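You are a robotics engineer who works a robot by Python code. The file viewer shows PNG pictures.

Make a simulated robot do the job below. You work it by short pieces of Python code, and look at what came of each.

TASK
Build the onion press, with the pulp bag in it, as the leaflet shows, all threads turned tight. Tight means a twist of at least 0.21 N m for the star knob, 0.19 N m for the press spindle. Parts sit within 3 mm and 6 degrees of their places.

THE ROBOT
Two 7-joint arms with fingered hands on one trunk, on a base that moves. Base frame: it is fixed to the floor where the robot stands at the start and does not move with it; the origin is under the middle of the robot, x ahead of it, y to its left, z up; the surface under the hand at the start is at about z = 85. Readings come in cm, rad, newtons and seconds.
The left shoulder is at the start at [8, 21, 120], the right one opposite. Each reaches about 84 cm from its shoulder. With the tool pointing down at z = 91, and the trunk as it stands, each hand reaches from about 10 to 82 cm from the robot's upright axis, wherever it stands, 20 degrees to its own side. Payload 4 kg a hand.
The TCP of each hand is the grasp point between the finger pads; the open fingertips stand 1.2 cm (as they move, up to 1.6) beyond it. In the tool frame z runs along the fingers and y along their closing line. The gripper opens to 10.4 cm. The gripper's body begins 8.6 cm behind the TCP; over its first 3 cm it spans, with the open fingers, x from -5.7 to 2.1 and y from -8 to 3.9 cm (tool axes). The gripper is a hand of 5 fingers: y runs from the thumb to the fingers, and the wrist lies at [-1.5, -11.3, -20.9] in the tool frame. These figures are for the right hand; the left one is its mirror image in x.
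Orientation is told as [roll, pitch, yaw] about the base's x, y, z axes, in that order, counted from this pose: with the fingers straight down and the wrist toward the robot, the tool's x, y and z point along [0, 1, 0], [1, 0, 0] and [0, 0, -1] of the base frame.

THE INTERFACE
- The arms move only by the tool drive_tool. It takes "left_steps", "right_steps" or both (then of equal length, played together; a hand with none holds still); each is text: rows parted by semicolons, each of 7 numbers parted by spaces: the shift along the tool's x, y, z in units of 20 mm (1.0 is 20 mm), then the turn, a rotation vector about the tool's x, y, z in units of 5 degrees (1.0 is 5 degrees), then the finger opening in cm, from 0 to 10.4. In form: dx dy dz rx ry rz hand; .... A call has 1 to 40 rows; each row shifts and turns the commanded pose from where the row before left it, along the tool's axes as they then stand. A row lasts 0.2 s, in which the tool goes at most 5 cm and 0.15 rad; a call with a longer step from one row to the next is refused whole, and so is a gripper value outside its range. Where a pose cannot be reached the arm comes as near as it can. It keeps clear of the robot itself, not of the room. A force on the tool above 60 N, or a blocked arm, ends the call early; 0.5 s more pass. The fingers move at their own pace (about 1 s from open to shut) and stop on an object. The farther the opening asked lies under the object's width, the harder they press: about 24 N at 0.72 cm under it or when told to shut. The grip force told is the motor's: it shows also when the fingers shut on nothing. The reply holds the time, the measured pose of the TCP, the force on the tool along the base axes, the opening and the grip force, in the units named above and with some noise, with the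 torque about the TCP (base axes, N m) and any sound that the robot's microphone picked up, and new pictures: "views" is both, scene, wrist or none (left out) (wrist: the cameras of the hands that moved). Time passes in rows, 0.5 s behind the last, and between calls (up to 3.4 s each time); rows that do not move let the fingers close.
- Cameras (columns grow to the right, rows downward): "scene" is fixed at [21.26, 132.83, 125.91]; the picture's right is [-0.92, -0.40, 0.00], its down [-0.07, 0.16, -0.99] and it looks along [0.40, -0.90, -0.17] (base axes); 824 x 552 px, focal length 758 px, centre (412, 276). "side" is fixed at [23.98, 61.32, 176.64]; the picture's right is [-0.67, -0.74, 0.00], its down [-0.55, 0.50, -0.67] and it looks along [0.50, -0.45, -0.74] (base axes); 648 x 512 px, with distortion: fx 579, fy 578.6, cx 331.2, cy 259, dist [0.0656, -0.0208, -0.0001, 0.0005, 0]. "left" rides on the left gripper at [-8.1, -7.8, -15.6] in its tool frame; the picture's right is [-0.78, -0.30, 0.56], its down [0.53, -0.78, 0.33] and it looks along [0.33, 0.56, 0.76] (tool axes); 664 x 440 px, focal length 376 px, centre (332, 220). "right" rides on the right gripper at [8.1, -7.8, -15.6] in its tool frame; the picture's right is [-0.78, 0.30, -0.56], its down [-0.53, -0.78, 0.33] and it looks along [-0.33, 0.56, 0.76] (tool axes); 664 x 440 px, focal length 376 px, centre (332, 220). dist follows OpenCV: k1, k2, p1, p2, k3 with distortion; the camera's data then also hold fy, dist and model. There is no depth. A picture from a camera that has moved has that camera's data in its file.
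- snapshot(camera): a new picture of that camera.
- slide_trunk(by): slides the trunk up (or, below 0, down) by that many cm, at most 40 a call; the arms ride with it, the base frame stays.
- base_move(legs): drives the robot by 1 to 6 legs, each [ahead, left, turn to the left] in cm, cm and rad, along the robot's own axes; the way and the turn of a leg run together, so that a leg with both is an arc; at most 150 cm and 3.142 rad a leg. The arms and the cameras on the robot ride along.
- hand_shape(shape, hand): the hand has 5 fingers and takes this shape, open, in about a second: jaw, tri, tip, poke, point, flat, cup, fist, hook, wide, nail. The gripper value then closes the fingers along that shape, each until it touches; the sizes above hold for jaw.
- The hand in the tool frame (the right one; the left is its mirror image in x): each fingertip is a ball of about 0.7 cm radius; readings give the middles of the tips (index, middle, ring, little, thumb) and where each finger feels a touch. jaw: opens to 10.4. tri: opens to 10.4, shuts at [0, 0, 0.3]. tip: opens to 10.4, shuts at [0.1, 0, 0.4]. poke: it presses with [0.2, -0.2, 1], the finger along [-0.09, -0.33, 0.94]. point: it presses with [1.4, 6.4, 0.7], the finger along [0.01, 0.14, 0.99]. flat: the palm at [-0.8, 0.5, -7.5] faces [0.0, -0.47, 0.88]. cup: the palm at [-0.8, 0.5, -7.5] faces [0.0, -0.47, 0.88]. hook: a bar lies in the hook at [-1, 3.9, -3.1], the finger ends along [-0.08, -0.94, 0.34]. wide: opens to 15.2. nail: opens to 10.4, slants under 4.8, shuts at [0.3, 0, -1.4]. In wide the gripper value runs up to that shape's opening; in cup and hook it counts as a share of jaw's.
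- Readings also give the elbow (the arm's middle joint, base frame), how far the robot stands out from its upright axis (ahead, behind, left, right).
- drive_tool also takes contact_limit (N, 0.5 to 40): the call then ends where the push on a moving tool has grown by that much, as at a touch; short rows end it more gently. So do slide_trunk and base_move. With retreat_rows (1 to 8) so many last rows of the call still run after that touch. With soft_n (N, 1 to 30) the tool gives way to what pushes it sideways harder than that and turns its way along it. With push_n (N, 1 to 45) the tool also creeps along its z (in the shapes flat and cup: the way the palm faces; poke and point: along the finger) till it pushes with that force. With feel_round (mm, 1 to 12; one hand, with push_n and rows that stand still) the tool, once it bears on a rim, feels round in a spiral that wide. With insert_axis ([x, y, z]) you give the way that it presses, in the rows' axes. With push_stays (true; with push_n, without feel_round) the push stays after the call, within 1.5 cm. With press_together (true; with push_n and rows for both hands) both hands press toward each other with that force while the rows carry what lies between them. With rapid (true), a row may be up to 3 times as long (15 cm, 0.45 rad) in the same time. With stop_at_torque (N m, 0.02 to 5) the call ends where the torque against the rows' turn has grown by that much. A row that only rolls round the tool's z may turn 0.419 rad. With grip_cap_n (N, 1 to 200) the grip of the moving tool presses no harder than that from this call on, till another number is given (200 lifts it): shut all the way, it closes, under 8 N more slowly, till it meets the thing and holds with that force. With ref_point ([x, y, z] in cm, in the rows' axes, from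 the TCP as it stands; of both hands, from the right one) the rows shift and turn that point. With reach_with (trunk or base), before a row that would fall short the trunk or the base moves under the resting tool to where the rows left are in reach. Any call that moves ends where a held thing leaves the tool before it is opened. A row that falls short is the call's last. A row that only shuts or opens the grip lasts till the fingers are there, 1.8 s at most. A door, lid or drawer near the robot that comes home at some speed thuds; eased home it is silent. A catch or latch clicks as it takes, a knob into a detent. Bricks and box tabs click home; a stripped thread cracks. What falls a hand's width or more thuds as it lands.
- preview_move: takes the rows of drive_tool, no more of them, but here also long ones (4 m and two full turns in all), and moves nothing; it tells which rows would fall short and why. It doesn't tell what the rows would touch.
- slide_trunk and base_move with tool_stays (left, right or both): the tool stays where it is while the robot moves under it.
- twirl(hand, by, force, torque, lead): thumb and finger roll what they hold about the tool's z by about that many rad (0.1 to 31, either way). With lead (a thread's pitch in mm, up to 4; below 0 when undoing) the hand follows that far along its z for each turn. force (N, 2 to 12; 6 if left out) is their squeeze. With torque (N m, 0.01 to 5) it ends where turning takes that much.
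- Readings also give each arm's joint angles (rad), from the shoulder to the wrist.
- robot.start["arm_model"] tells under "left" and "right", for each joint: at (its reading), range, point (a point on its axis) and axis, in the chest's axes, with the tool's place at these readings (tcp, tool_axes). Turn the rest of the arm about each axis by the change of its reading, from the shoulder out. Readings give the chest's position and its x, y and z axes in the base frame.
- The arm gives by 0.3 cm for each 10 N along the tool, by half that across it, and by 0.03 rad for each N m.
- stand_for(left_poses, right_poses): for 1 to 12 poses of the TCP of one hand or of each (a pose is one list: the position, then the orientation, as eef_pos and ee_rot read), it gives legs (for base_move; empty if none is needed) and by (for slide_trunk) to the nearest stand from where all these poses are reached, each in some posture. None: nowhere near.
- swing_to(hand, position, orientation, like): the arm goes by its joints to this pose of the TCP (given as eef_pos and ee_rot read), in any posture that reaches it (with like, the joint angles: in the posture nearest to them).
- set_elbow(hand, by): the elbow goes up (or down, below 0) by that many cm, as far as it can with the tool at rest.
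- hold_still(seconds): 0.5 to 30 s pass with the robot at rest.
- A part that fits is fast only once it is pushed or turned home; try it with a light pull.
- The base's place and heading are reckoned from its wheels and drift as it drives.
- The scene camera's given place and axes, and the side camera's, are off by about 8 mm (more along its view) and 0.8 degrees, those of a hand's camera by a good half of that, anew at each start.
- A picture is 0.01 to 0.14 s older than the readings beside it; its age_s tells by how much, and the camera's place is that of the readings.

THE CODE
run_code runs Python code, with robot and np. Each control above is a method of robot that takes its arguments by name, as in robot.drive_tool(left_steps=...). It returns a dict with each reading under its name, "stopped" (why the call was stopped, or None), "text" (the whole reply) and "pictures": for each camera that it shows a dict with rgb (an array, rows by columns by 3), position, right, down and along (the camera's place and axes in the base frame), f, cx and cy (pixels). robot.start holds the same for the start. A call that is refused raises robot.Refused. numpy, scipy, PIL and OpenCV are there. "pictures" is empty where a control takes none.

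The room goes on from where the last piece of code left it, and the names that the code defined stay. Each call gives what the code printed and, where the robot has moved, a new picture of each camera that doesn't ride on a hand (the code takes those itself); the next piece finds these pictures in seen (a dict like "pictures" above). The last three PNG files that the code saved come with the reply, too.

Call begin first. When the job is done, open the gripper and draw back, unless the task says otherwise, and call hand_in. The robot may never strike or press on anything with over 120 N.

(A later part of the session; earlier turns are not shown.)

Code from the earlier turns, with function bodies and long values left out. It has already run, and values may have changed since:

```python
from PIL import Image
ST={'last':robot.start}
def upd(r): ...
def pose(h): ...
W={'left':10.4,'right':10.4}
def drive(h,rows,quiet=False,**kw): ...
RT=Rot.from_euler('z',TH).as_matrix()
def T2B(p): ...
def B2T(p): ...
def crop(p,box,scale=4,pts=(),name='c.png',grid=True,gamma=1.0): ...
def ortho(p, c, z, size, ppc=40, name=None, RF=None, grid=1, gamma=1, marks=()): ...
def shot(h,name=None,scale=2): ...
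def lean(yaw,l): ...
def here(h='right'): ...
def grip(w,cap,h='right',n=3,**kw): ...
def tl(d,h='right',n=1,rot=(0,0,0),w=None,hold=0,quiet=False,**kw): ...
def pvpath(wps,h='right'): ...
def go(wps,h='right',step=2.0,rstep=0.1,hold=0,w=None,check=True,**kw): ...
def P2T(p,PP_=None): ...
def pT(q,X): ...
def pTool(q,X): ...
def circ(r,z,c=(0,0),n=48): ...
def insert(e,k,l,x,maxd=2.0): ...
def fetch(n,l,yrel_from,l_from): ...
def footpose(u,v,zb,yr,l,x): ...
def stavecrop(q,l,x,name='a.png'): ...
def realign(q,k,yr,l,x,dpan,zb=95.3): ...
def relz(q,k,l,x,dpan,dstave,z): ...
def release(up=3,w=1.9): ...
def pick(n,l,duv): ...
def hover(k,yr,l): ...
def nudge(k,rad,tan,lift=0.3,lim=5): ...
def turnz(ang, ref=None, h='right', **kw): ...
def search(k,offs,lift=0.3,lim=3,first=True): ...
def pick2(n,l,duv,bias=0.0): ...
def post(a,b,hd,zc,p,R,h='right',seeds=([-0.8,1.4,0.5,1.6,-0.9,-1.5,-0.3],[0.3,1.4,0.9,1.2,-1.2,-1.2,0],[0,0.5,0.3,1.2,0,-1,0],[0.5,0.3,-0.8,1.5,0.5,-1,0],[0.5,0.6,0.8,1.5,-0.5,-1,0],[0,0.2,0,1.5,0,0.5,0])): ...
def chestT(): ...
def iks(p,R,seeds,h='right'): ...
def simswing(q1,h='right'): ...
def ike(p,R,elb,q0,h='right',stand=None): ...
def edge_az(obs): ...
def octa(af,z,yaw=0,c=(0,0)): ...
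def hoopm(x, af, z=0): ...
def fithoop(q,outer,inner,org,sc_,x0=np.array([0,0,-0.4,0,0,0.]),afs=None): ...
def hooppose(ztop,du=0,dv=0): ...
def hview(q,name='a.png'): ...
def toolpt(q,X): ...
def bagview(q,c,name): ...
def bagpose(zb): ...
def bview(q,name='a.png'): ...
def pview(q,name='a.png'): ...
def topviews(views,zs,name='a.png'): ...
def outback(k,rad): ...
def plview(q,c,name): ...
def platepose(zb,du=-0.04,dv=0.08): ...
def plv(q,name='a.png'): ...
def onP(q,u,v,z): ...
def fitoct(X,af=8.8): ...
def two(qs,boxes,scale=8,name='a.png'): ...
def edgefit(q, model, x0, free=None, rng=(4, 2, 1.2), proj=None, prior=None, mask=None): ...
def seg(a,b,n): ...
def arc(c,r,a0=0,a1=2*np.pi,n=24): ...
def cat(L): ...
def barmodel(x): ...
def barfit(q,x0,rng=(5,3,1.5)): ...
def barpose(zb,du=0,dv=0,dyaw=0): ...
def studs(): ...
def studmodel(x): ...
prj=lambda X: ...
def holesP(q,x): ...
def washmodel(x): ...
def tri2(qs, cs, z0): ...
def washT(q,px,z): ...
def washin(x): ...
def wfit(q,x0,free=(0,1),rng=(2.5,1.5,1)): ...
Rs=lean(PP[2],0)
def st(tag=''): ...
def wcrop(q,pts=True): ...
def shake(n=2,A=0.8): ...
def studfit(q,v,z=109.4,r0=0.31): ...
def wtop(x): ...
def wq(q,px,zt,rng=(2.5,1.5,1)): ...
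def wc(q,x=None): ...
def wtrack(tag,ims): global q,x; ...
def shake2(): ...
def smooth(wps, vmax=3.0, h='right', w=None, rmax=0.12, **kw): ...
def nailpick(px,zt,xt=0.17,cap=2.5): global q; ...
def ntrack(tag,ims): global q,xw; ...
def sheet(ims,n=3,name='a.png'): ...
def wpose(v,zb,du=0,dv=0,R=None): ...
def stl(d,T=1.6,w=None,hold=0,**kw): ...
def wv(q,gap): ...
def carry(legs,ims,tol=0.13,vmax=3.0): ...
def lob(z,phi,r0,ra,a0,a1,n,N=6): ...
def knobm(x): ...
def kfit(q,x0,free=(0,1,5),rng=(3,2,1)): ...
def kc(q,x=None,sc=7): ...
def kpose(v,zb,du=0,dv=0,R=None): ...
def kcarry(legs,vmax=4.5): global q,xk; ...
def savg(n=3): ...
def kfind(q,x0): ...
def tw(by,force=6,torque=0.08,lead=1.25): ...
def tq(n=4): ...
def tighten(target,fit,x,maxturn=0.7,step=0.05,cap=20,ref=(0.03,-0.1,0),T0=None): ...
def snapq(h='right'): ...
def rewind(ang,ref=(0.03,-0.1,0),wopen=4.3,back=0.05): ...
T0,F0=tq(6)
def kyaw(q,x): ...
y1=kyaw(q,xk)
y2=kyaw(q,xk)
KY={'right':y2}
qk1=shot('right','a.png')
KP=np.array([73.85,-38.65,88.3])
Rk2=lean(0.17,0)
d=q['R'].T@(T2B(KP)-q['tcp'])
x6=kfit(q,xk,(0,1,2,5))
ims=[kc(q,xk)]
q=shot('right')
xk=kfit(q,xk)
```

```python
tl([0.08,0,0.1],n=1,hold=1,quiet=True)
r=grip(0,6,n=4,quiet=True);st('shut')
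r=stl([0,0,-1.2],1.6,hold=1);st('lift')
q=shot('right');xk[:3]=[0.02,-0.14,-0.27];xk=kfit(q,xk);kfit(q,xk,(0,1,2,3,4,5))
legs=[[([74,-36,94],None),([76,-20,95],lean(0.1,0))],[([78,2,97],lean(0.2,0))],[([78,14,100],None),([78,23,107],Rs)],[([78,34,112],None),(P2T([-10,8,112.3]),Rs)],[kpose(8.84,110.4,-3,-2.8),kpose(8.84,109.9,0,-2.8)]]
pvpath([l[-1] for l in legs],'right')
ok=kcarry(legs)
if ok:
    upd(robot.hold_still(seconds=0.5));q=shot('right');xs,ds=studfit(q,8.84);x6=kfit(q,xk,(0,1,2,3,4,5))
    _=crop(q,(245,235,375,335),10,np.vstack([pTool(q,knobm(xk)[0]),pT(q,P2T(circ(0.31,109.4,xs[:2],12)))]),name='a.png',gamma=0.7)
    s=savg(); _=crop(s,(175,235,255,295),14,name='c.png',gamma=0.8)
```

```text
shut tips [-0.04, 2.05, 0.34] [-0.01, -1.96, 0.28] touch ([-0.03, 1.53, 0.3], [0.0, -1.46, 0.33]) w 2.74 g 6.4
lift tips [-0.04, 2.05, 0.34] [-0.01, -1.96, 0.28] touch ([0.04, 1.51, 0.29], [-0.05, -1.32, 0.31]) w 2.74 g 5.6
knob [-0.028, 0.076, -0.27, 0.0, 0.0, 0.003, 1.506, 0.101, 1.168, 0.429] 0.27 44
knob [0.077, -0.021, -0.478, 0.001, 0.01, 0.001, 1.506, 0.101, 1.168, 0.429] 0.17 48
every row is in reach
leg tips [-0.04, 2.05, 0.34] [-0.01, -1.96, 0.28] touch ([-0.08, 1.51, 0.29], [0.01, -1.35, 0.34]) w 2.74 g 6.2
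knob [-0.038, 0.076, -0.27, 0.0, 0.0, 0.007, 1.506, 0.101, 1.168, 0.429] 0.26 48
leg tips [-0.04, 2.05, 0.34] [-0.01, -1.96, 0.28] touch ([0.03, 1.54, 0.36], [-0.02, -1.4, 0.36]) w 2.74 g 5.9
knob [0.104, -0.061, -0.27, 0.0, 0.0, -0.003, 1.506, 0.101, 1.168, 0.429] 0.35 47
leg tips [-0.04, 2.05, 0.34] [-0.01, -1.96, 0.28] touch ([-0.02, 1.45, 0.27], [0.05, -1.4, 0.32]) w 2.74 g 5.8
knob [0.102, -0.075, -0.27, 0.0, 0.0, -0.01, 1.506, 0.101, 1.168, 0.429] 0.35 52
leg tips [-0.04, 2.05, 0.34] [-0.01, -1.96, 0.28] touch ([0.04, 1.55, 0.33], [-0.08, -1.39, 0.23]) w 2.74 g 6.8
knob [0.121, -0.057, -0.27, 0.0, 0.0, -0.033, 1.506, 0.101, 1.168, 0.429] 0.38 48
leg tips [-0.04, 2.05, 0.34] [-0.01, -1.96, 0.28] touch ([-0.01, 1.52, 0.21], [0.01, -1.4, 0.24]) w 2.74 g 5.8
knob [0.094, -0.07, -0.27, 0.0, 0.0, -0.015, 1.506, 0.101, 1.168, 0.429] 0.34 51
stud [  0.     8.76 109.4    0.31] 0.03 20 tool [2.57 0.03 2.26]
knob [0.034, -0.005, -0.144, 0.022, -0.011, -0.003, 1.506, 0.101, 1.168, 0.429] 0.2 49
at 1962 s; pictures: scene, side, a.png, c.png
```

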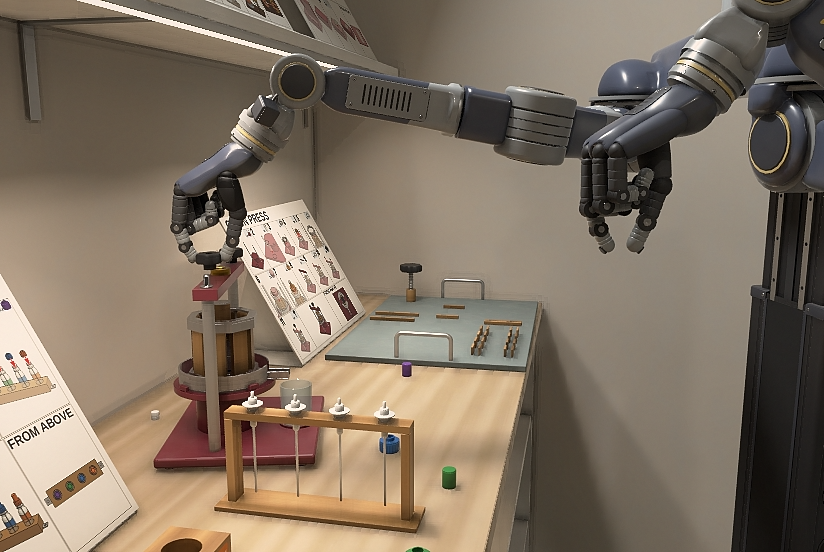

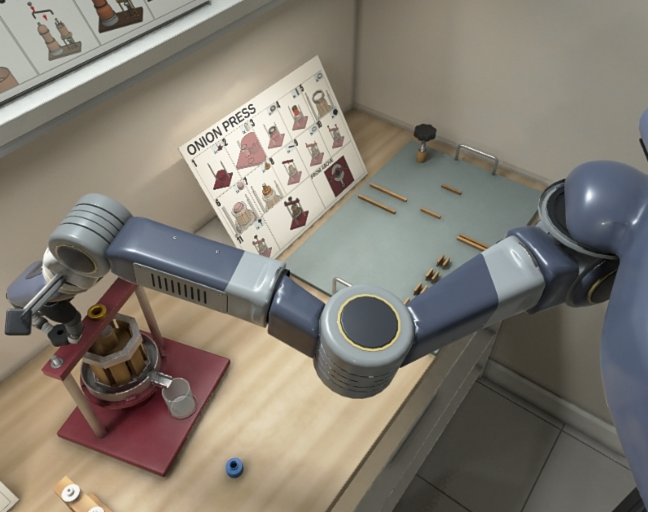

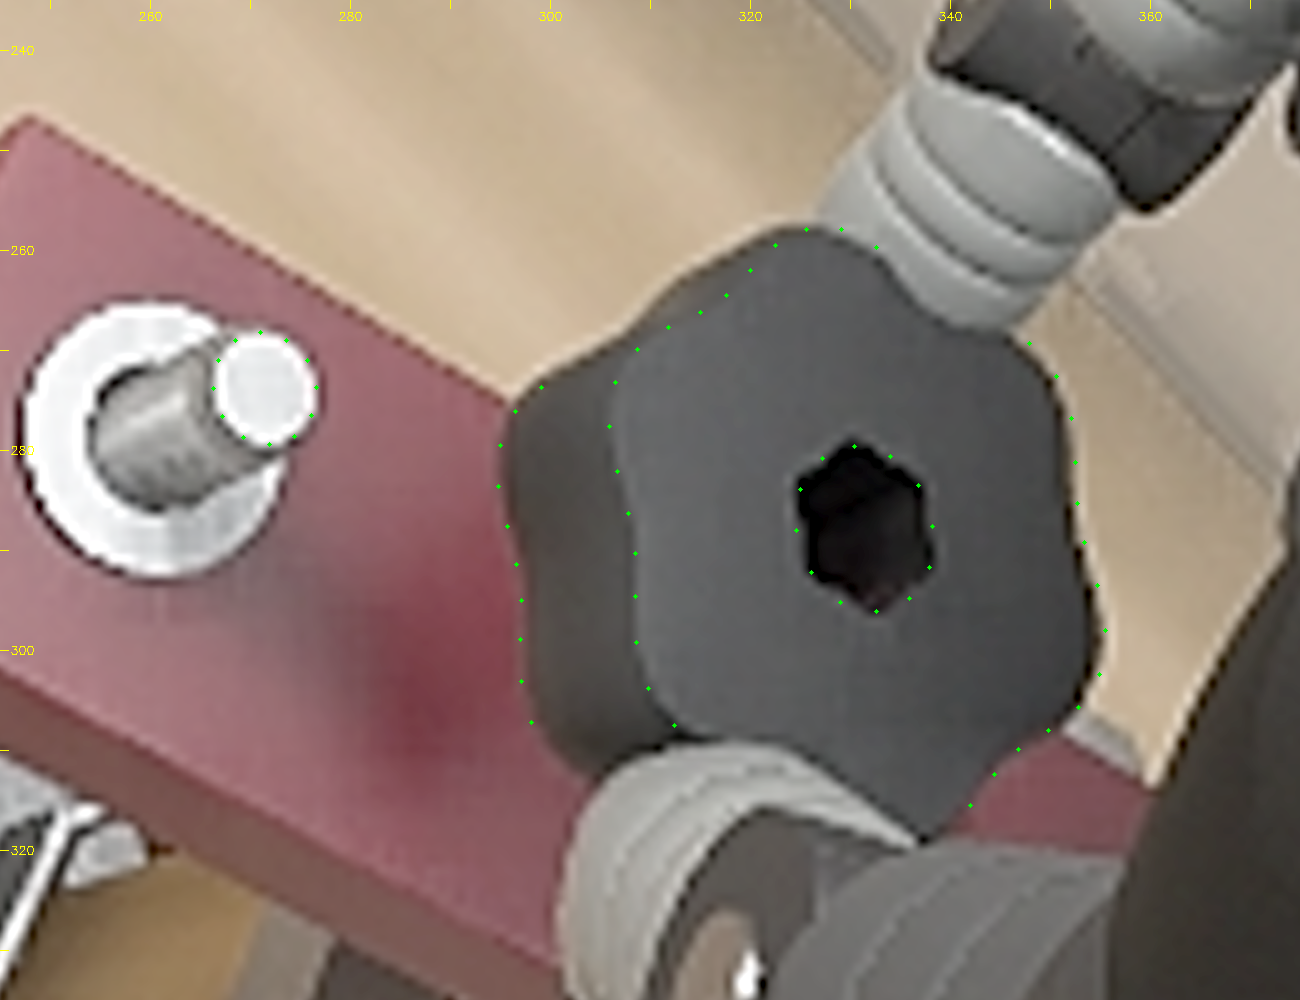

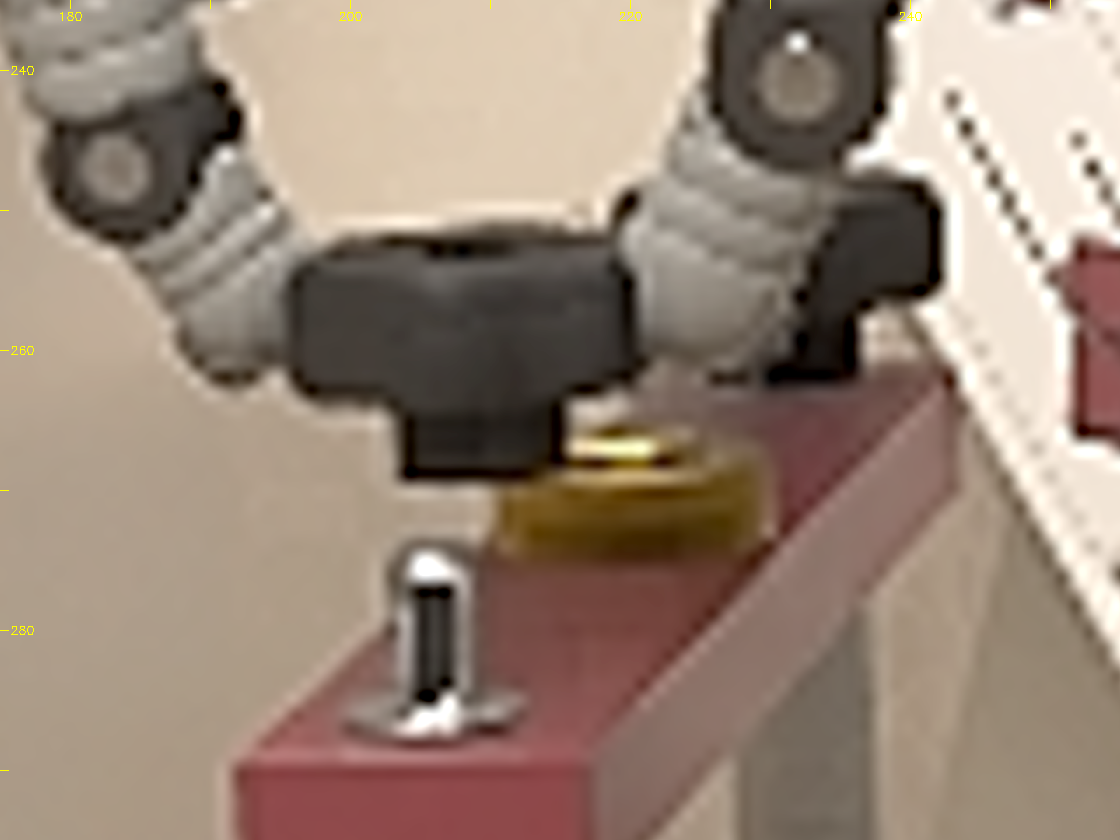

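```python
stl([2.6,-0.04,-0.05],2.4,hold=1)
q=shot('right');kfit(q,xk,(0,1,2,3,4,5));xk=kfit(q,xk)
s=savg(); i2=crop(s,(185,250,230,295),20,name=None,gamma=0.8)
i1=crop(q,(270,245,370,335),10,np.vstack([pTool(q,knobm(xk)[0]),pT(q,P2T(circ(0.8,108.0,(0,8.84),24)))]),name=None,gamma=0.7)
Image.fromarray(np.hstack([i1,i2])).save('a.png')
print(toolpt(q,[0.05,-0.11,1.7]))
```

```text
knob [0.043, -0.013, -0.161, 0.022, -0.011, -0.003, 1.506, 0.101, 1.168, 0.429] 0.19 47
knob [0.096, -0.068, -0.27, 0.0, 0.0, -0.007, 1.506, 0.101, 1.168, 0.429] 0.41 48
[ -0.04   8.9  109.94]
at 1965 s; pictures: scene, side, a.png
```

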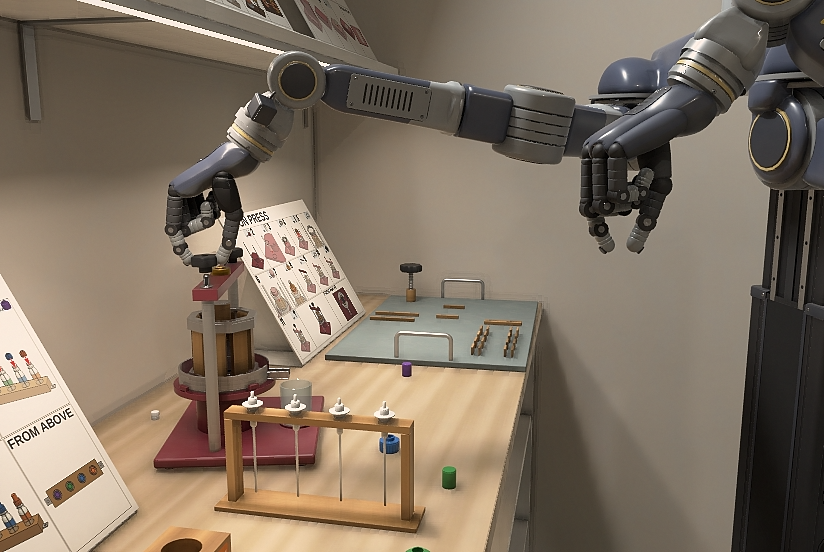

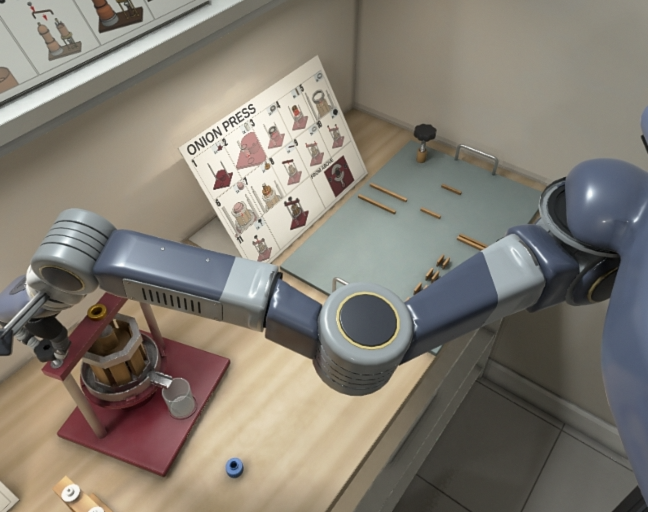

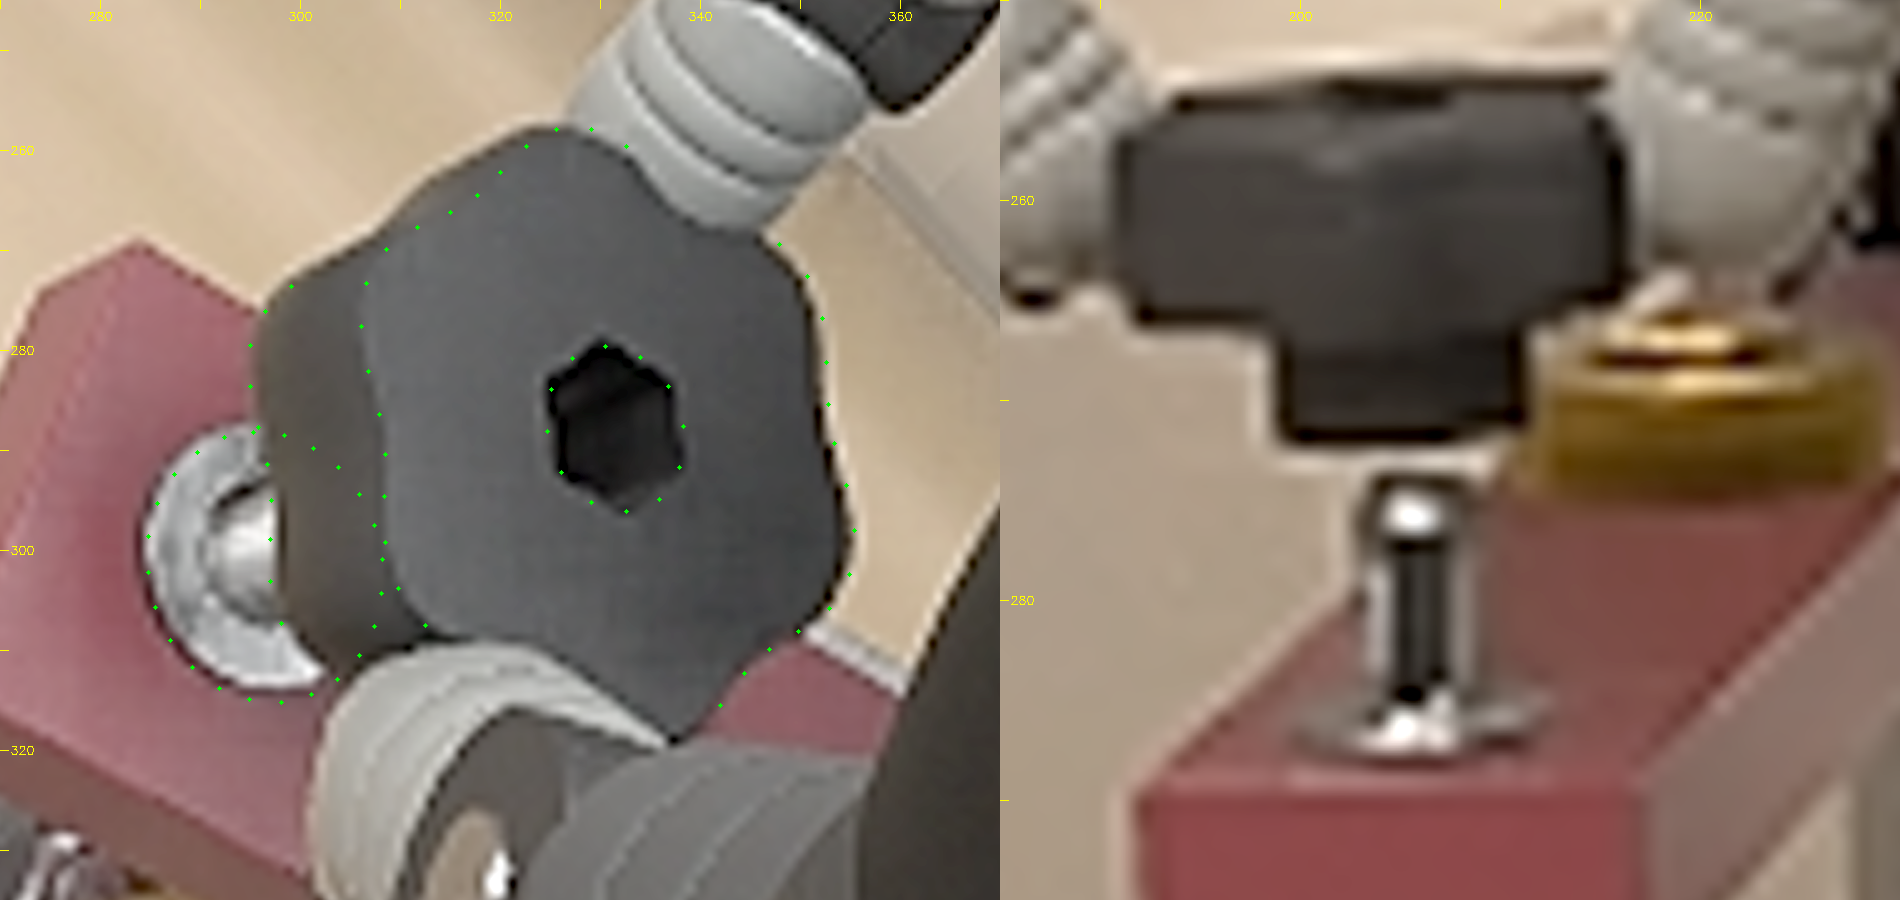

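```python
tl([0.0,-0.07,0],n=2,rot=(-0.025,0,0),ref_point=[0.05,-0.11,1.7],hold=1,quiet=True)
p,R=pose('right');r=tl(R.T@[0,0,-1.6],n=32,contact_limit=2.0)
q=shot('right');st();xk=kfit(q,xk);print(toolpt(q,[0.05,-0.11,1.7]),ST['last']['right_mean force'])
s=savg(); i2=crop(s,(185,250,230,295),16,name=None,gamma=0.8)
Image.fromarray(np.hstack([kc(q,xk,8),i2])).save('a.png')
```

```text
right pos [ 80.8   59.64 110.43] rot [0.0, -0.021, 0.488] F [-0.4, 0.7, -0.2] T [0.02, 0.03, -0.02] w 2.74 g 5.7 stop stopped in row 26 (right hand): the force on the tool changed by as much as was asked; the commanded pose now lies on the row's line, as far along as the tool got
   > right_touch: [[0.02, 1.53, 0.24], -, -, -, [0.02, -1.4, 0.29]]
   > right joints allow a turn about the tool's z of: [0.524, -1.047]
   > stopped in row 26 (right hand): the force on the tool changed by as much as was asked; the commanded pose now lies on the row's line, as far along as the tool got
 tips [-0.04, 2.05, 0.34] [-0.01, -1.96, 0.28] touch ([-0.03, 1.48, 0.33], [-0.01, -1.42, 0.31]) w 2.74 g 5.8
knob [0.121, -0.041, -0.27, 0.0, 0.0, 0.02, 1.506, 0.101, 1.168, 0.429] 0.43 43
[ -0.21   8.76 108.68] [-0.67, 0.55, -0.92]
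at 1973 s; pictures: scene, side, a.png
```

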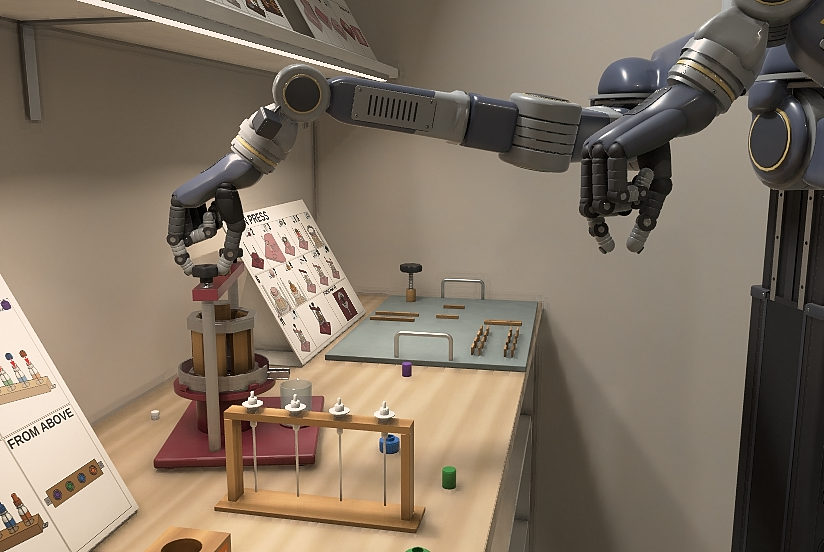

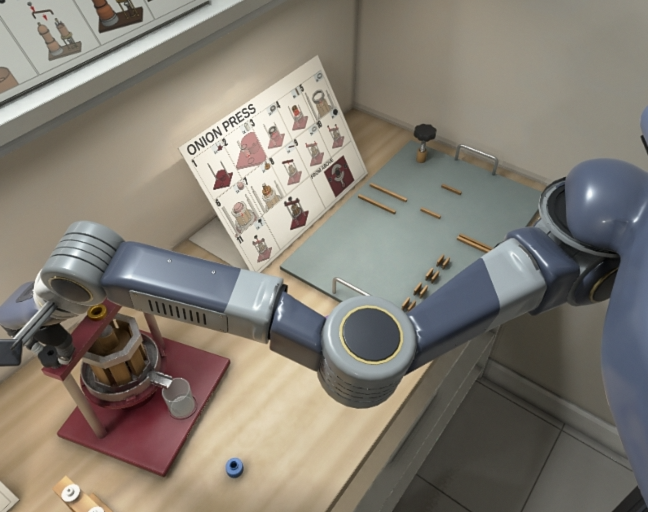

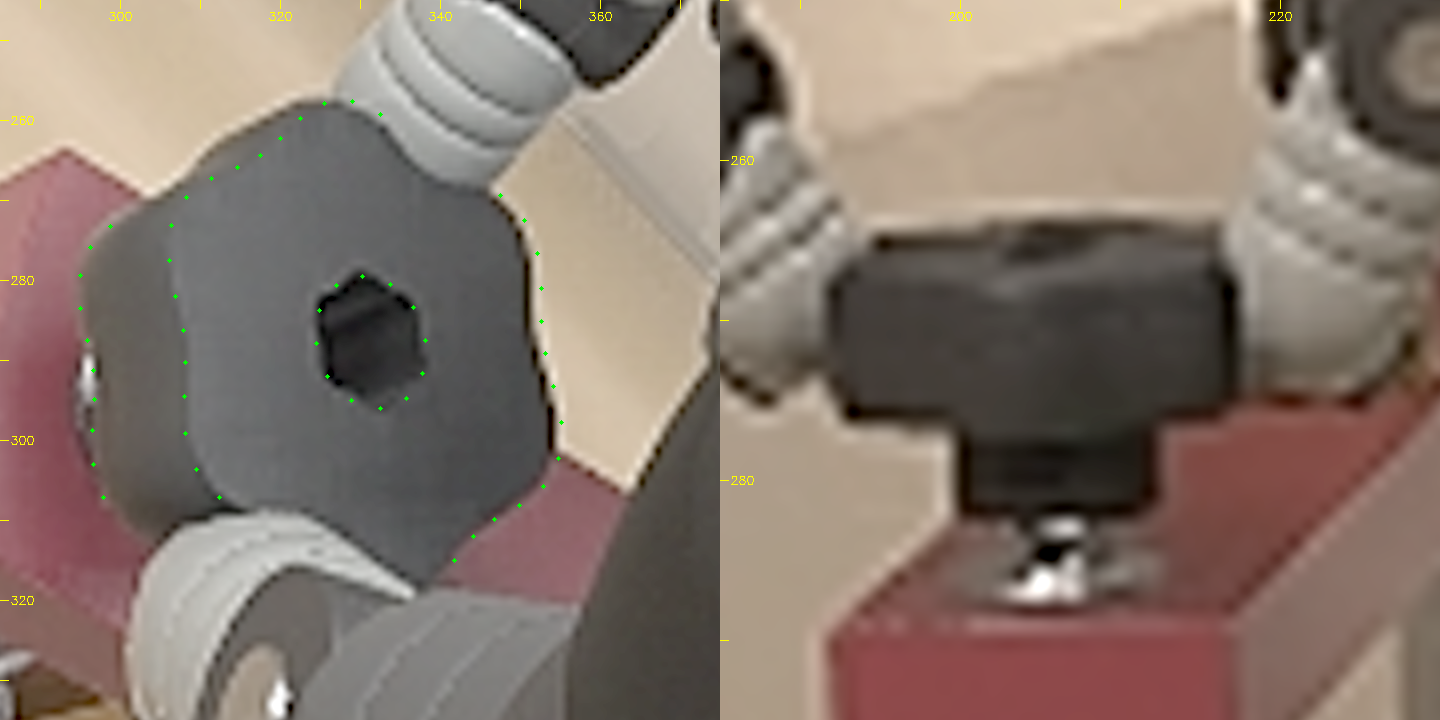

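```python
r=drive('right',[[0,0,0,0,0,0,w] for w in (3.1,3.5,3.9,3.9,3.9)],quiet=True)
tl([0,0,0],n=2,rot=(0.022,0,0),hold=2,quiet=True)
q=shot('right');st();x6=kfit(q,xk,(0,1,2,3,4,5));print(toolpt(q,x6[:3]),ST['last']['right_ee_rot'])
tl([x6[0]-0.0,x6[1]+0.1,x6[2]+0.26],n=1,hold=2,quiet=True)
q=shot('right');xk[:3]=[0,-0.1,-0.26];xk=kfit(q,xk);x6=kfit(q,xk,(0,1,2,3,4,5));ims=[kc(q,xk,8)]
if max(abs(x6[3]),abs(x6[4]-0.015))<0.06:
    grip(3.4,200,n=1,quiet=True)
    r=tw(6.28,lead=1.5)
    q=shot('right');xk=kfind(q,xk);kfit(q,xk,(0,1,2,3,4,5))
s=savg(); ims.append(crop(s,(185,250,230,295),16,name=None,gamma=0.8));sheet(ims,2)
```

```text
tips [-0.06, 2.76, 0.48] [0.0, -2.64, 0.3] touch None w 3.97 g 0.1
knob [0.082, 0.044, -0.198, 0.021, 0.005, 0.018, 1.506, 0.101, 1.168, 0.429] 0.23 45
[ -0.14   8.79 110.57] [-0.002, -0.002, 0.488]
knob [0.034, -0.159, -0.26, 0.0, 0.0, 0.008, 1.506, 0.101, 1.168, 0.429] 0.4 47
knob [-0.065, -0.066, -0.063, 0.003, 0.002, 0.016, 1.506, 0.101, 1.168, 0.429] 0.24 48
['time_s: 1998.3', 'right_eef_pos: [80.91, 59.72, 110.26]', 'right_ee_rot: [-0.002, -0.002, 0.488]', 'right_contact_force: [-0.1, -0.5, 0.1]', 'right_mean force: [0.26, 0.12, 0.13]', 'right_torque: [0.0, 0.01, 0.01]', 'right_width: 3.07', 'right_grip_force: 0.1', 'right_joint angles: [-0.656, 1.611, 1.37, 0.614, -1.546, -1.077, 0.194]', 'fingers rolled: 6.248', 'strokes: 9']
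knob [0.051, -0.092, -0.26, 0.0, 0.0, 0.328, 1.506, 0.101, 1.168, 0.429] 0.27 46
knob [0.046, -0.085, -0.249, 0.014, 0.013, 0.311, 1.506, 0.101, 1.168, 0.429] 0.16 47
at 1999 s; pictures: scene, side, a.png
```

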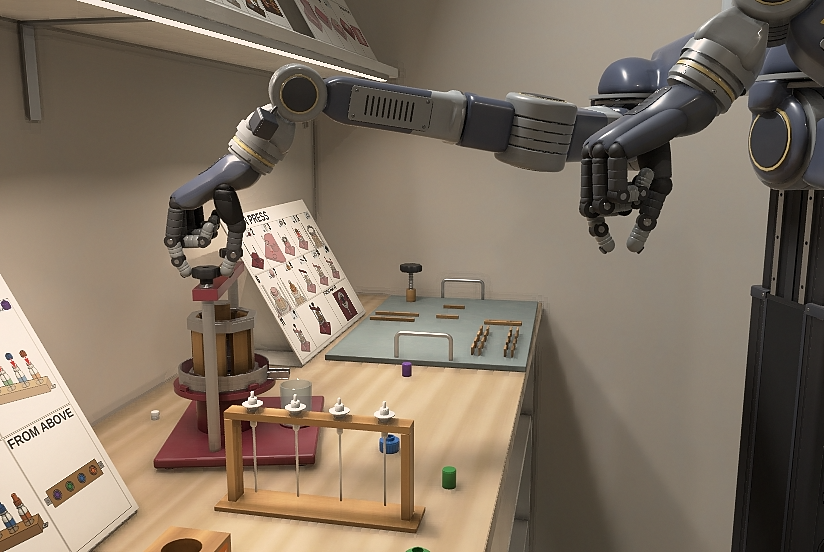

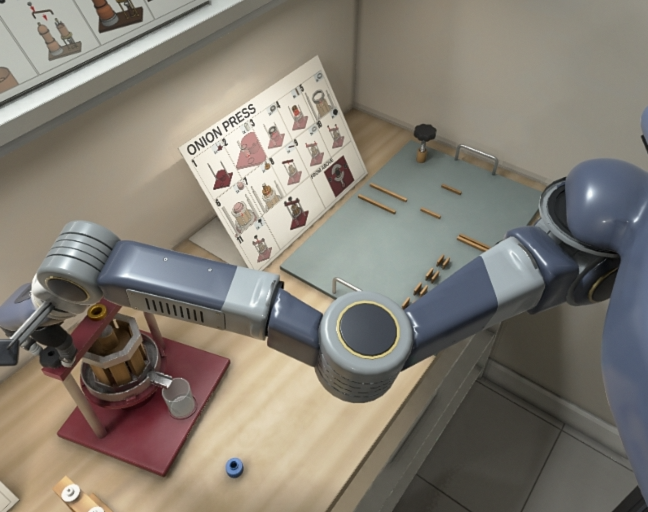

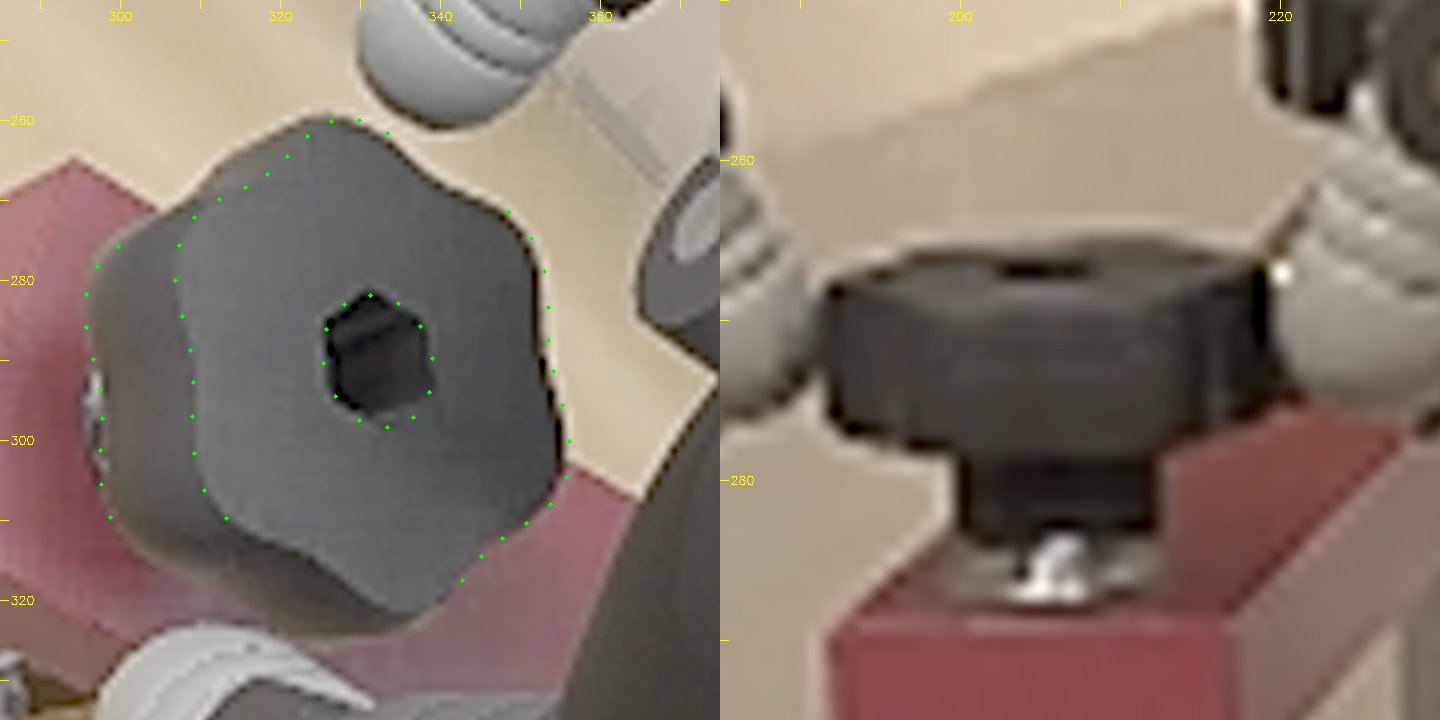

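```python
r=tw(16,lead=1.6)
q=shot('right');xk=kfind(q,xk);x6=kfit(q,xk,(0,1,2,3,4,5));ims=[kc(q,xk,8)]
s=savg(); ims.append(crop(s,(185,250,230,295),16,name=None,gamma=0.8));sheet(ims,2)
```

```text
['time_s: 2033.0', 'right_eef_pos: [80.9, 59.83, 110.05]', 'right_ee_rot: [-0.003, -0.006, 0.486]', 'right_contact_force: [0.5, -0.5, 0.3]', 'right_mean force: [-0.28, -0.35, 0.05]', 'right_torque: [0.04, 0.0, 0.02]', 'right_width: 3.6', 'right_grip_force: 0.1', 'right_joint angles: [-0.656, 1.606, 1.37, 0.614, -1.543, -1.072, 0.194]', 'fingers rolled: 12.147', 'strokes: 16', 'stopped: the twist at the wrist rose to the torque asked for']
knob [0.06, -0.159, -0.26, 0.0, 0.0, 0.755, 1.506, 0.101, 1.168, 0.429] 0.27 49
knob [-0.032, -0.074, -0.086, 0.01, 0.01, 0.781, 1.506, 0.101, 1.168, 0.429] 0.2 51
at 2033 s; pictures: scene, side, a.png
```

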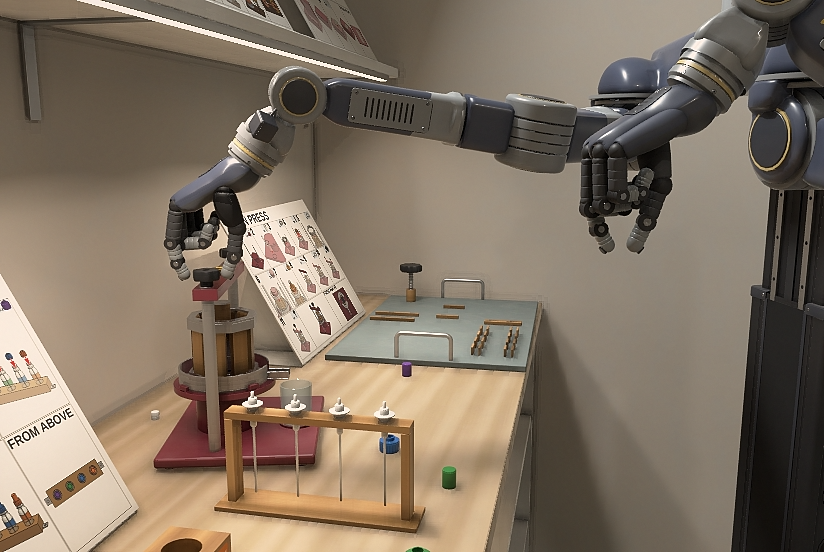

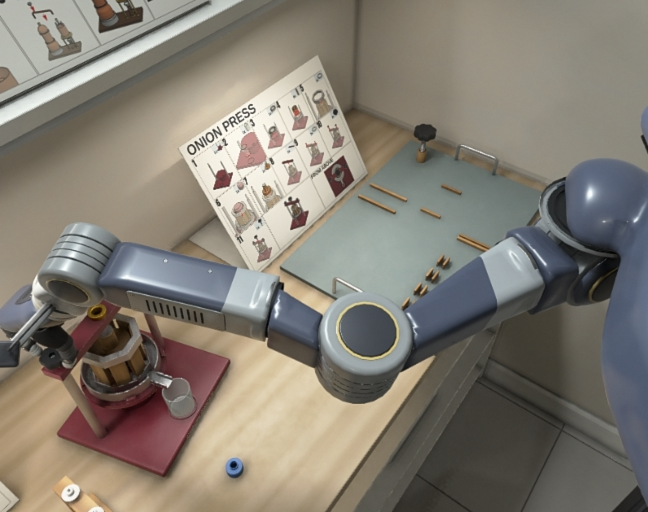

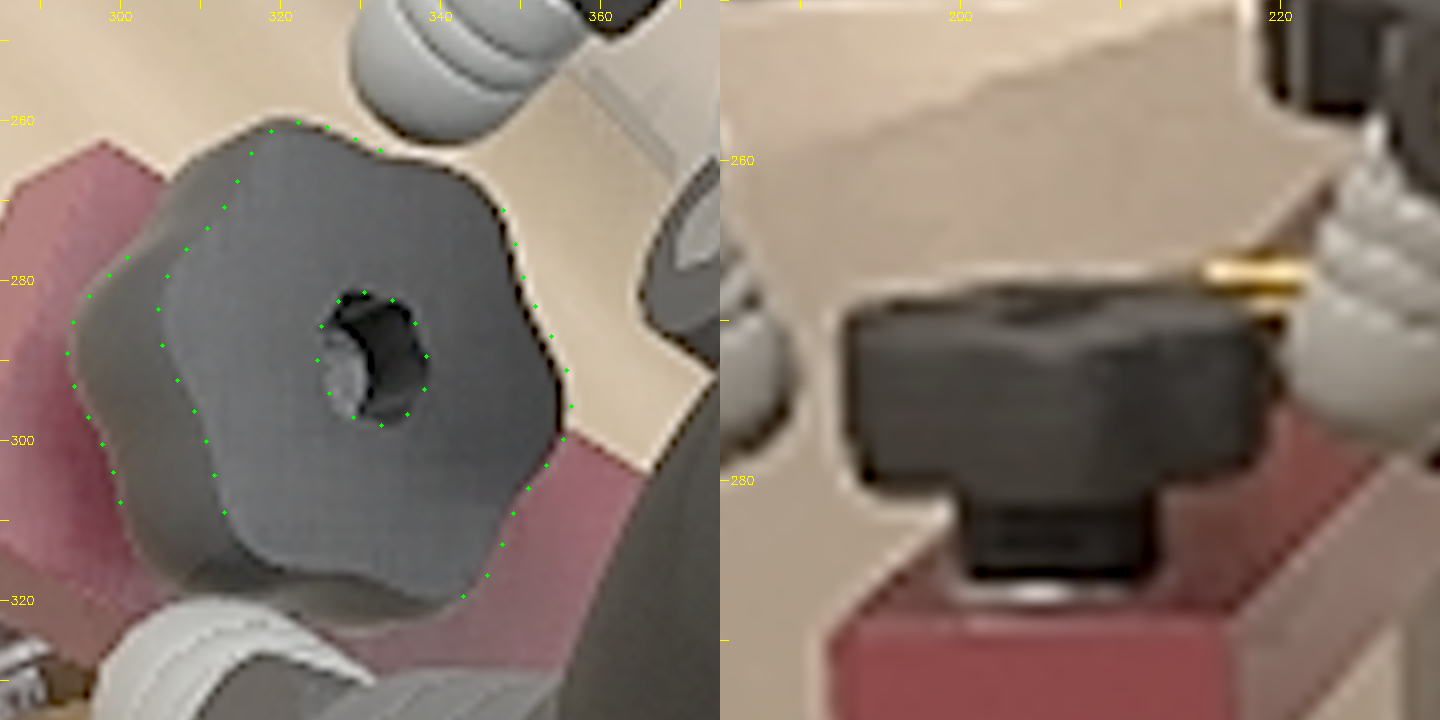

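```python
import inspect
print(xk, W, KY)
st('now')
q=shot('right','a.png')
```

```text
[ 0.06 -0.16 -0.26  0.    0.    0.76  1.51  0.1   1.17  0.43] {'left': 1, 'right': 3.6} {'right': np.float64(1.312666723498209)}
now tips [-0.04, 2.57, 0.52] [0.0, -2.67, 0.26] touch None w 3.41 g 0.0
at 2034 s; pictures: scene, side, a.png
```

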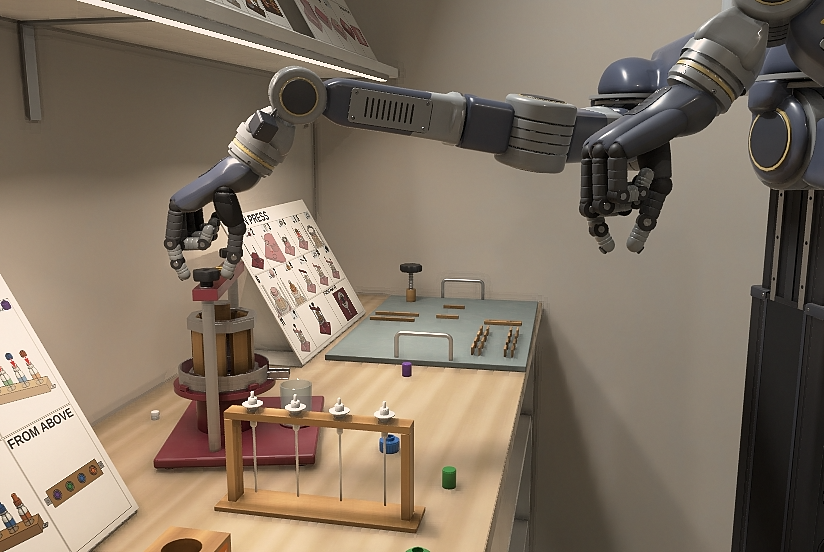

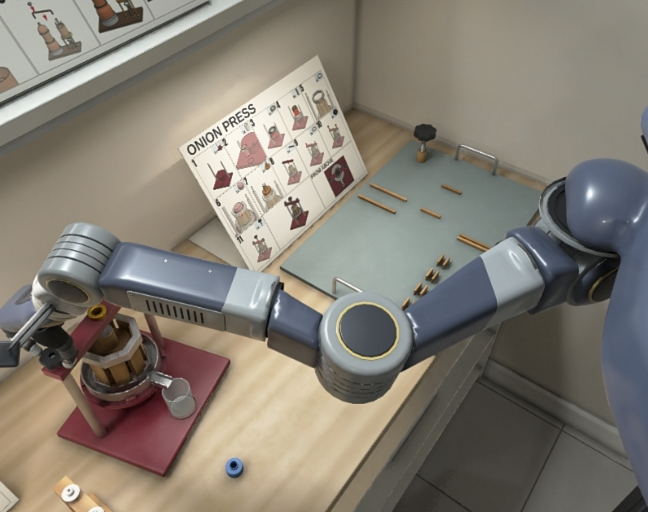

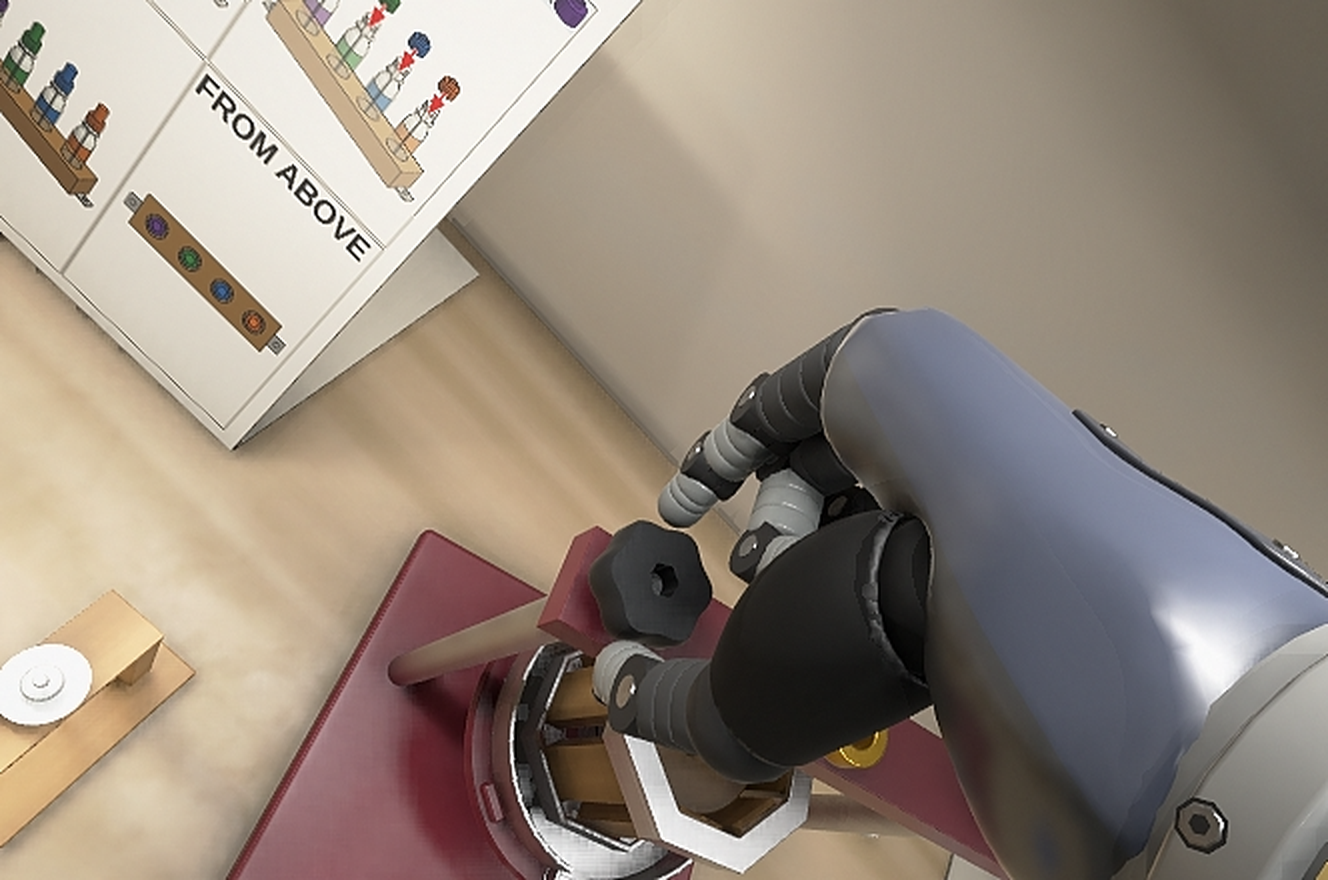

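```python
xk=kfind(q,xk)
grip(4.3,200,quiet=True)
tl([0,0,0],n=4,rot=(0,0,xk[5]-1.047),ref_point=[0.02,-0.1,0],hold=2)
q=shot('right','a.png');xk=kfind(q,xk);st('x');here()
kc(q,xk).save('b.png')
print(ST['last']['right_joints'] if 'right_joints' in ST['last'] else ST['last'].keys())
```

```text
knob [0.065, -0.163, -0.26, 0.0, 0.0, 0.758, 1.506, 0.101, 1.168, 0.429] 0.27 47
right pos [ 80.92  59.92 110.08] rot [-0.001, 0.001, 0.767] F [0.0, 0.4, -0.5] T [0.03, 0.0, -0.01] w 4.33 g 0.0 stop None
   > right joints allow a turn about the tool's z of: [0.698, -0.698]
knob [-0.01, -0.236, -0.26, 0.0, 0.0, 0.028, 1.506, 0.101, 1.168, 0.429] 0.32 47
x tips [0.02, 2.86, 0.37] [-0.01, -2.95, 0.34] touch None w 4.33 g 0.0
Traceback (most recent call last):
  File "code259", line 5, in <module>
    kc(q,xk).save('b.png')
    ^^^^^^^^^^^^^
AttributeError: 'numpy.ndarray' object has no attribute 'save'. Did you mean: 'ravel'?
at 2037 s; pictures: scene, side, a.png
```

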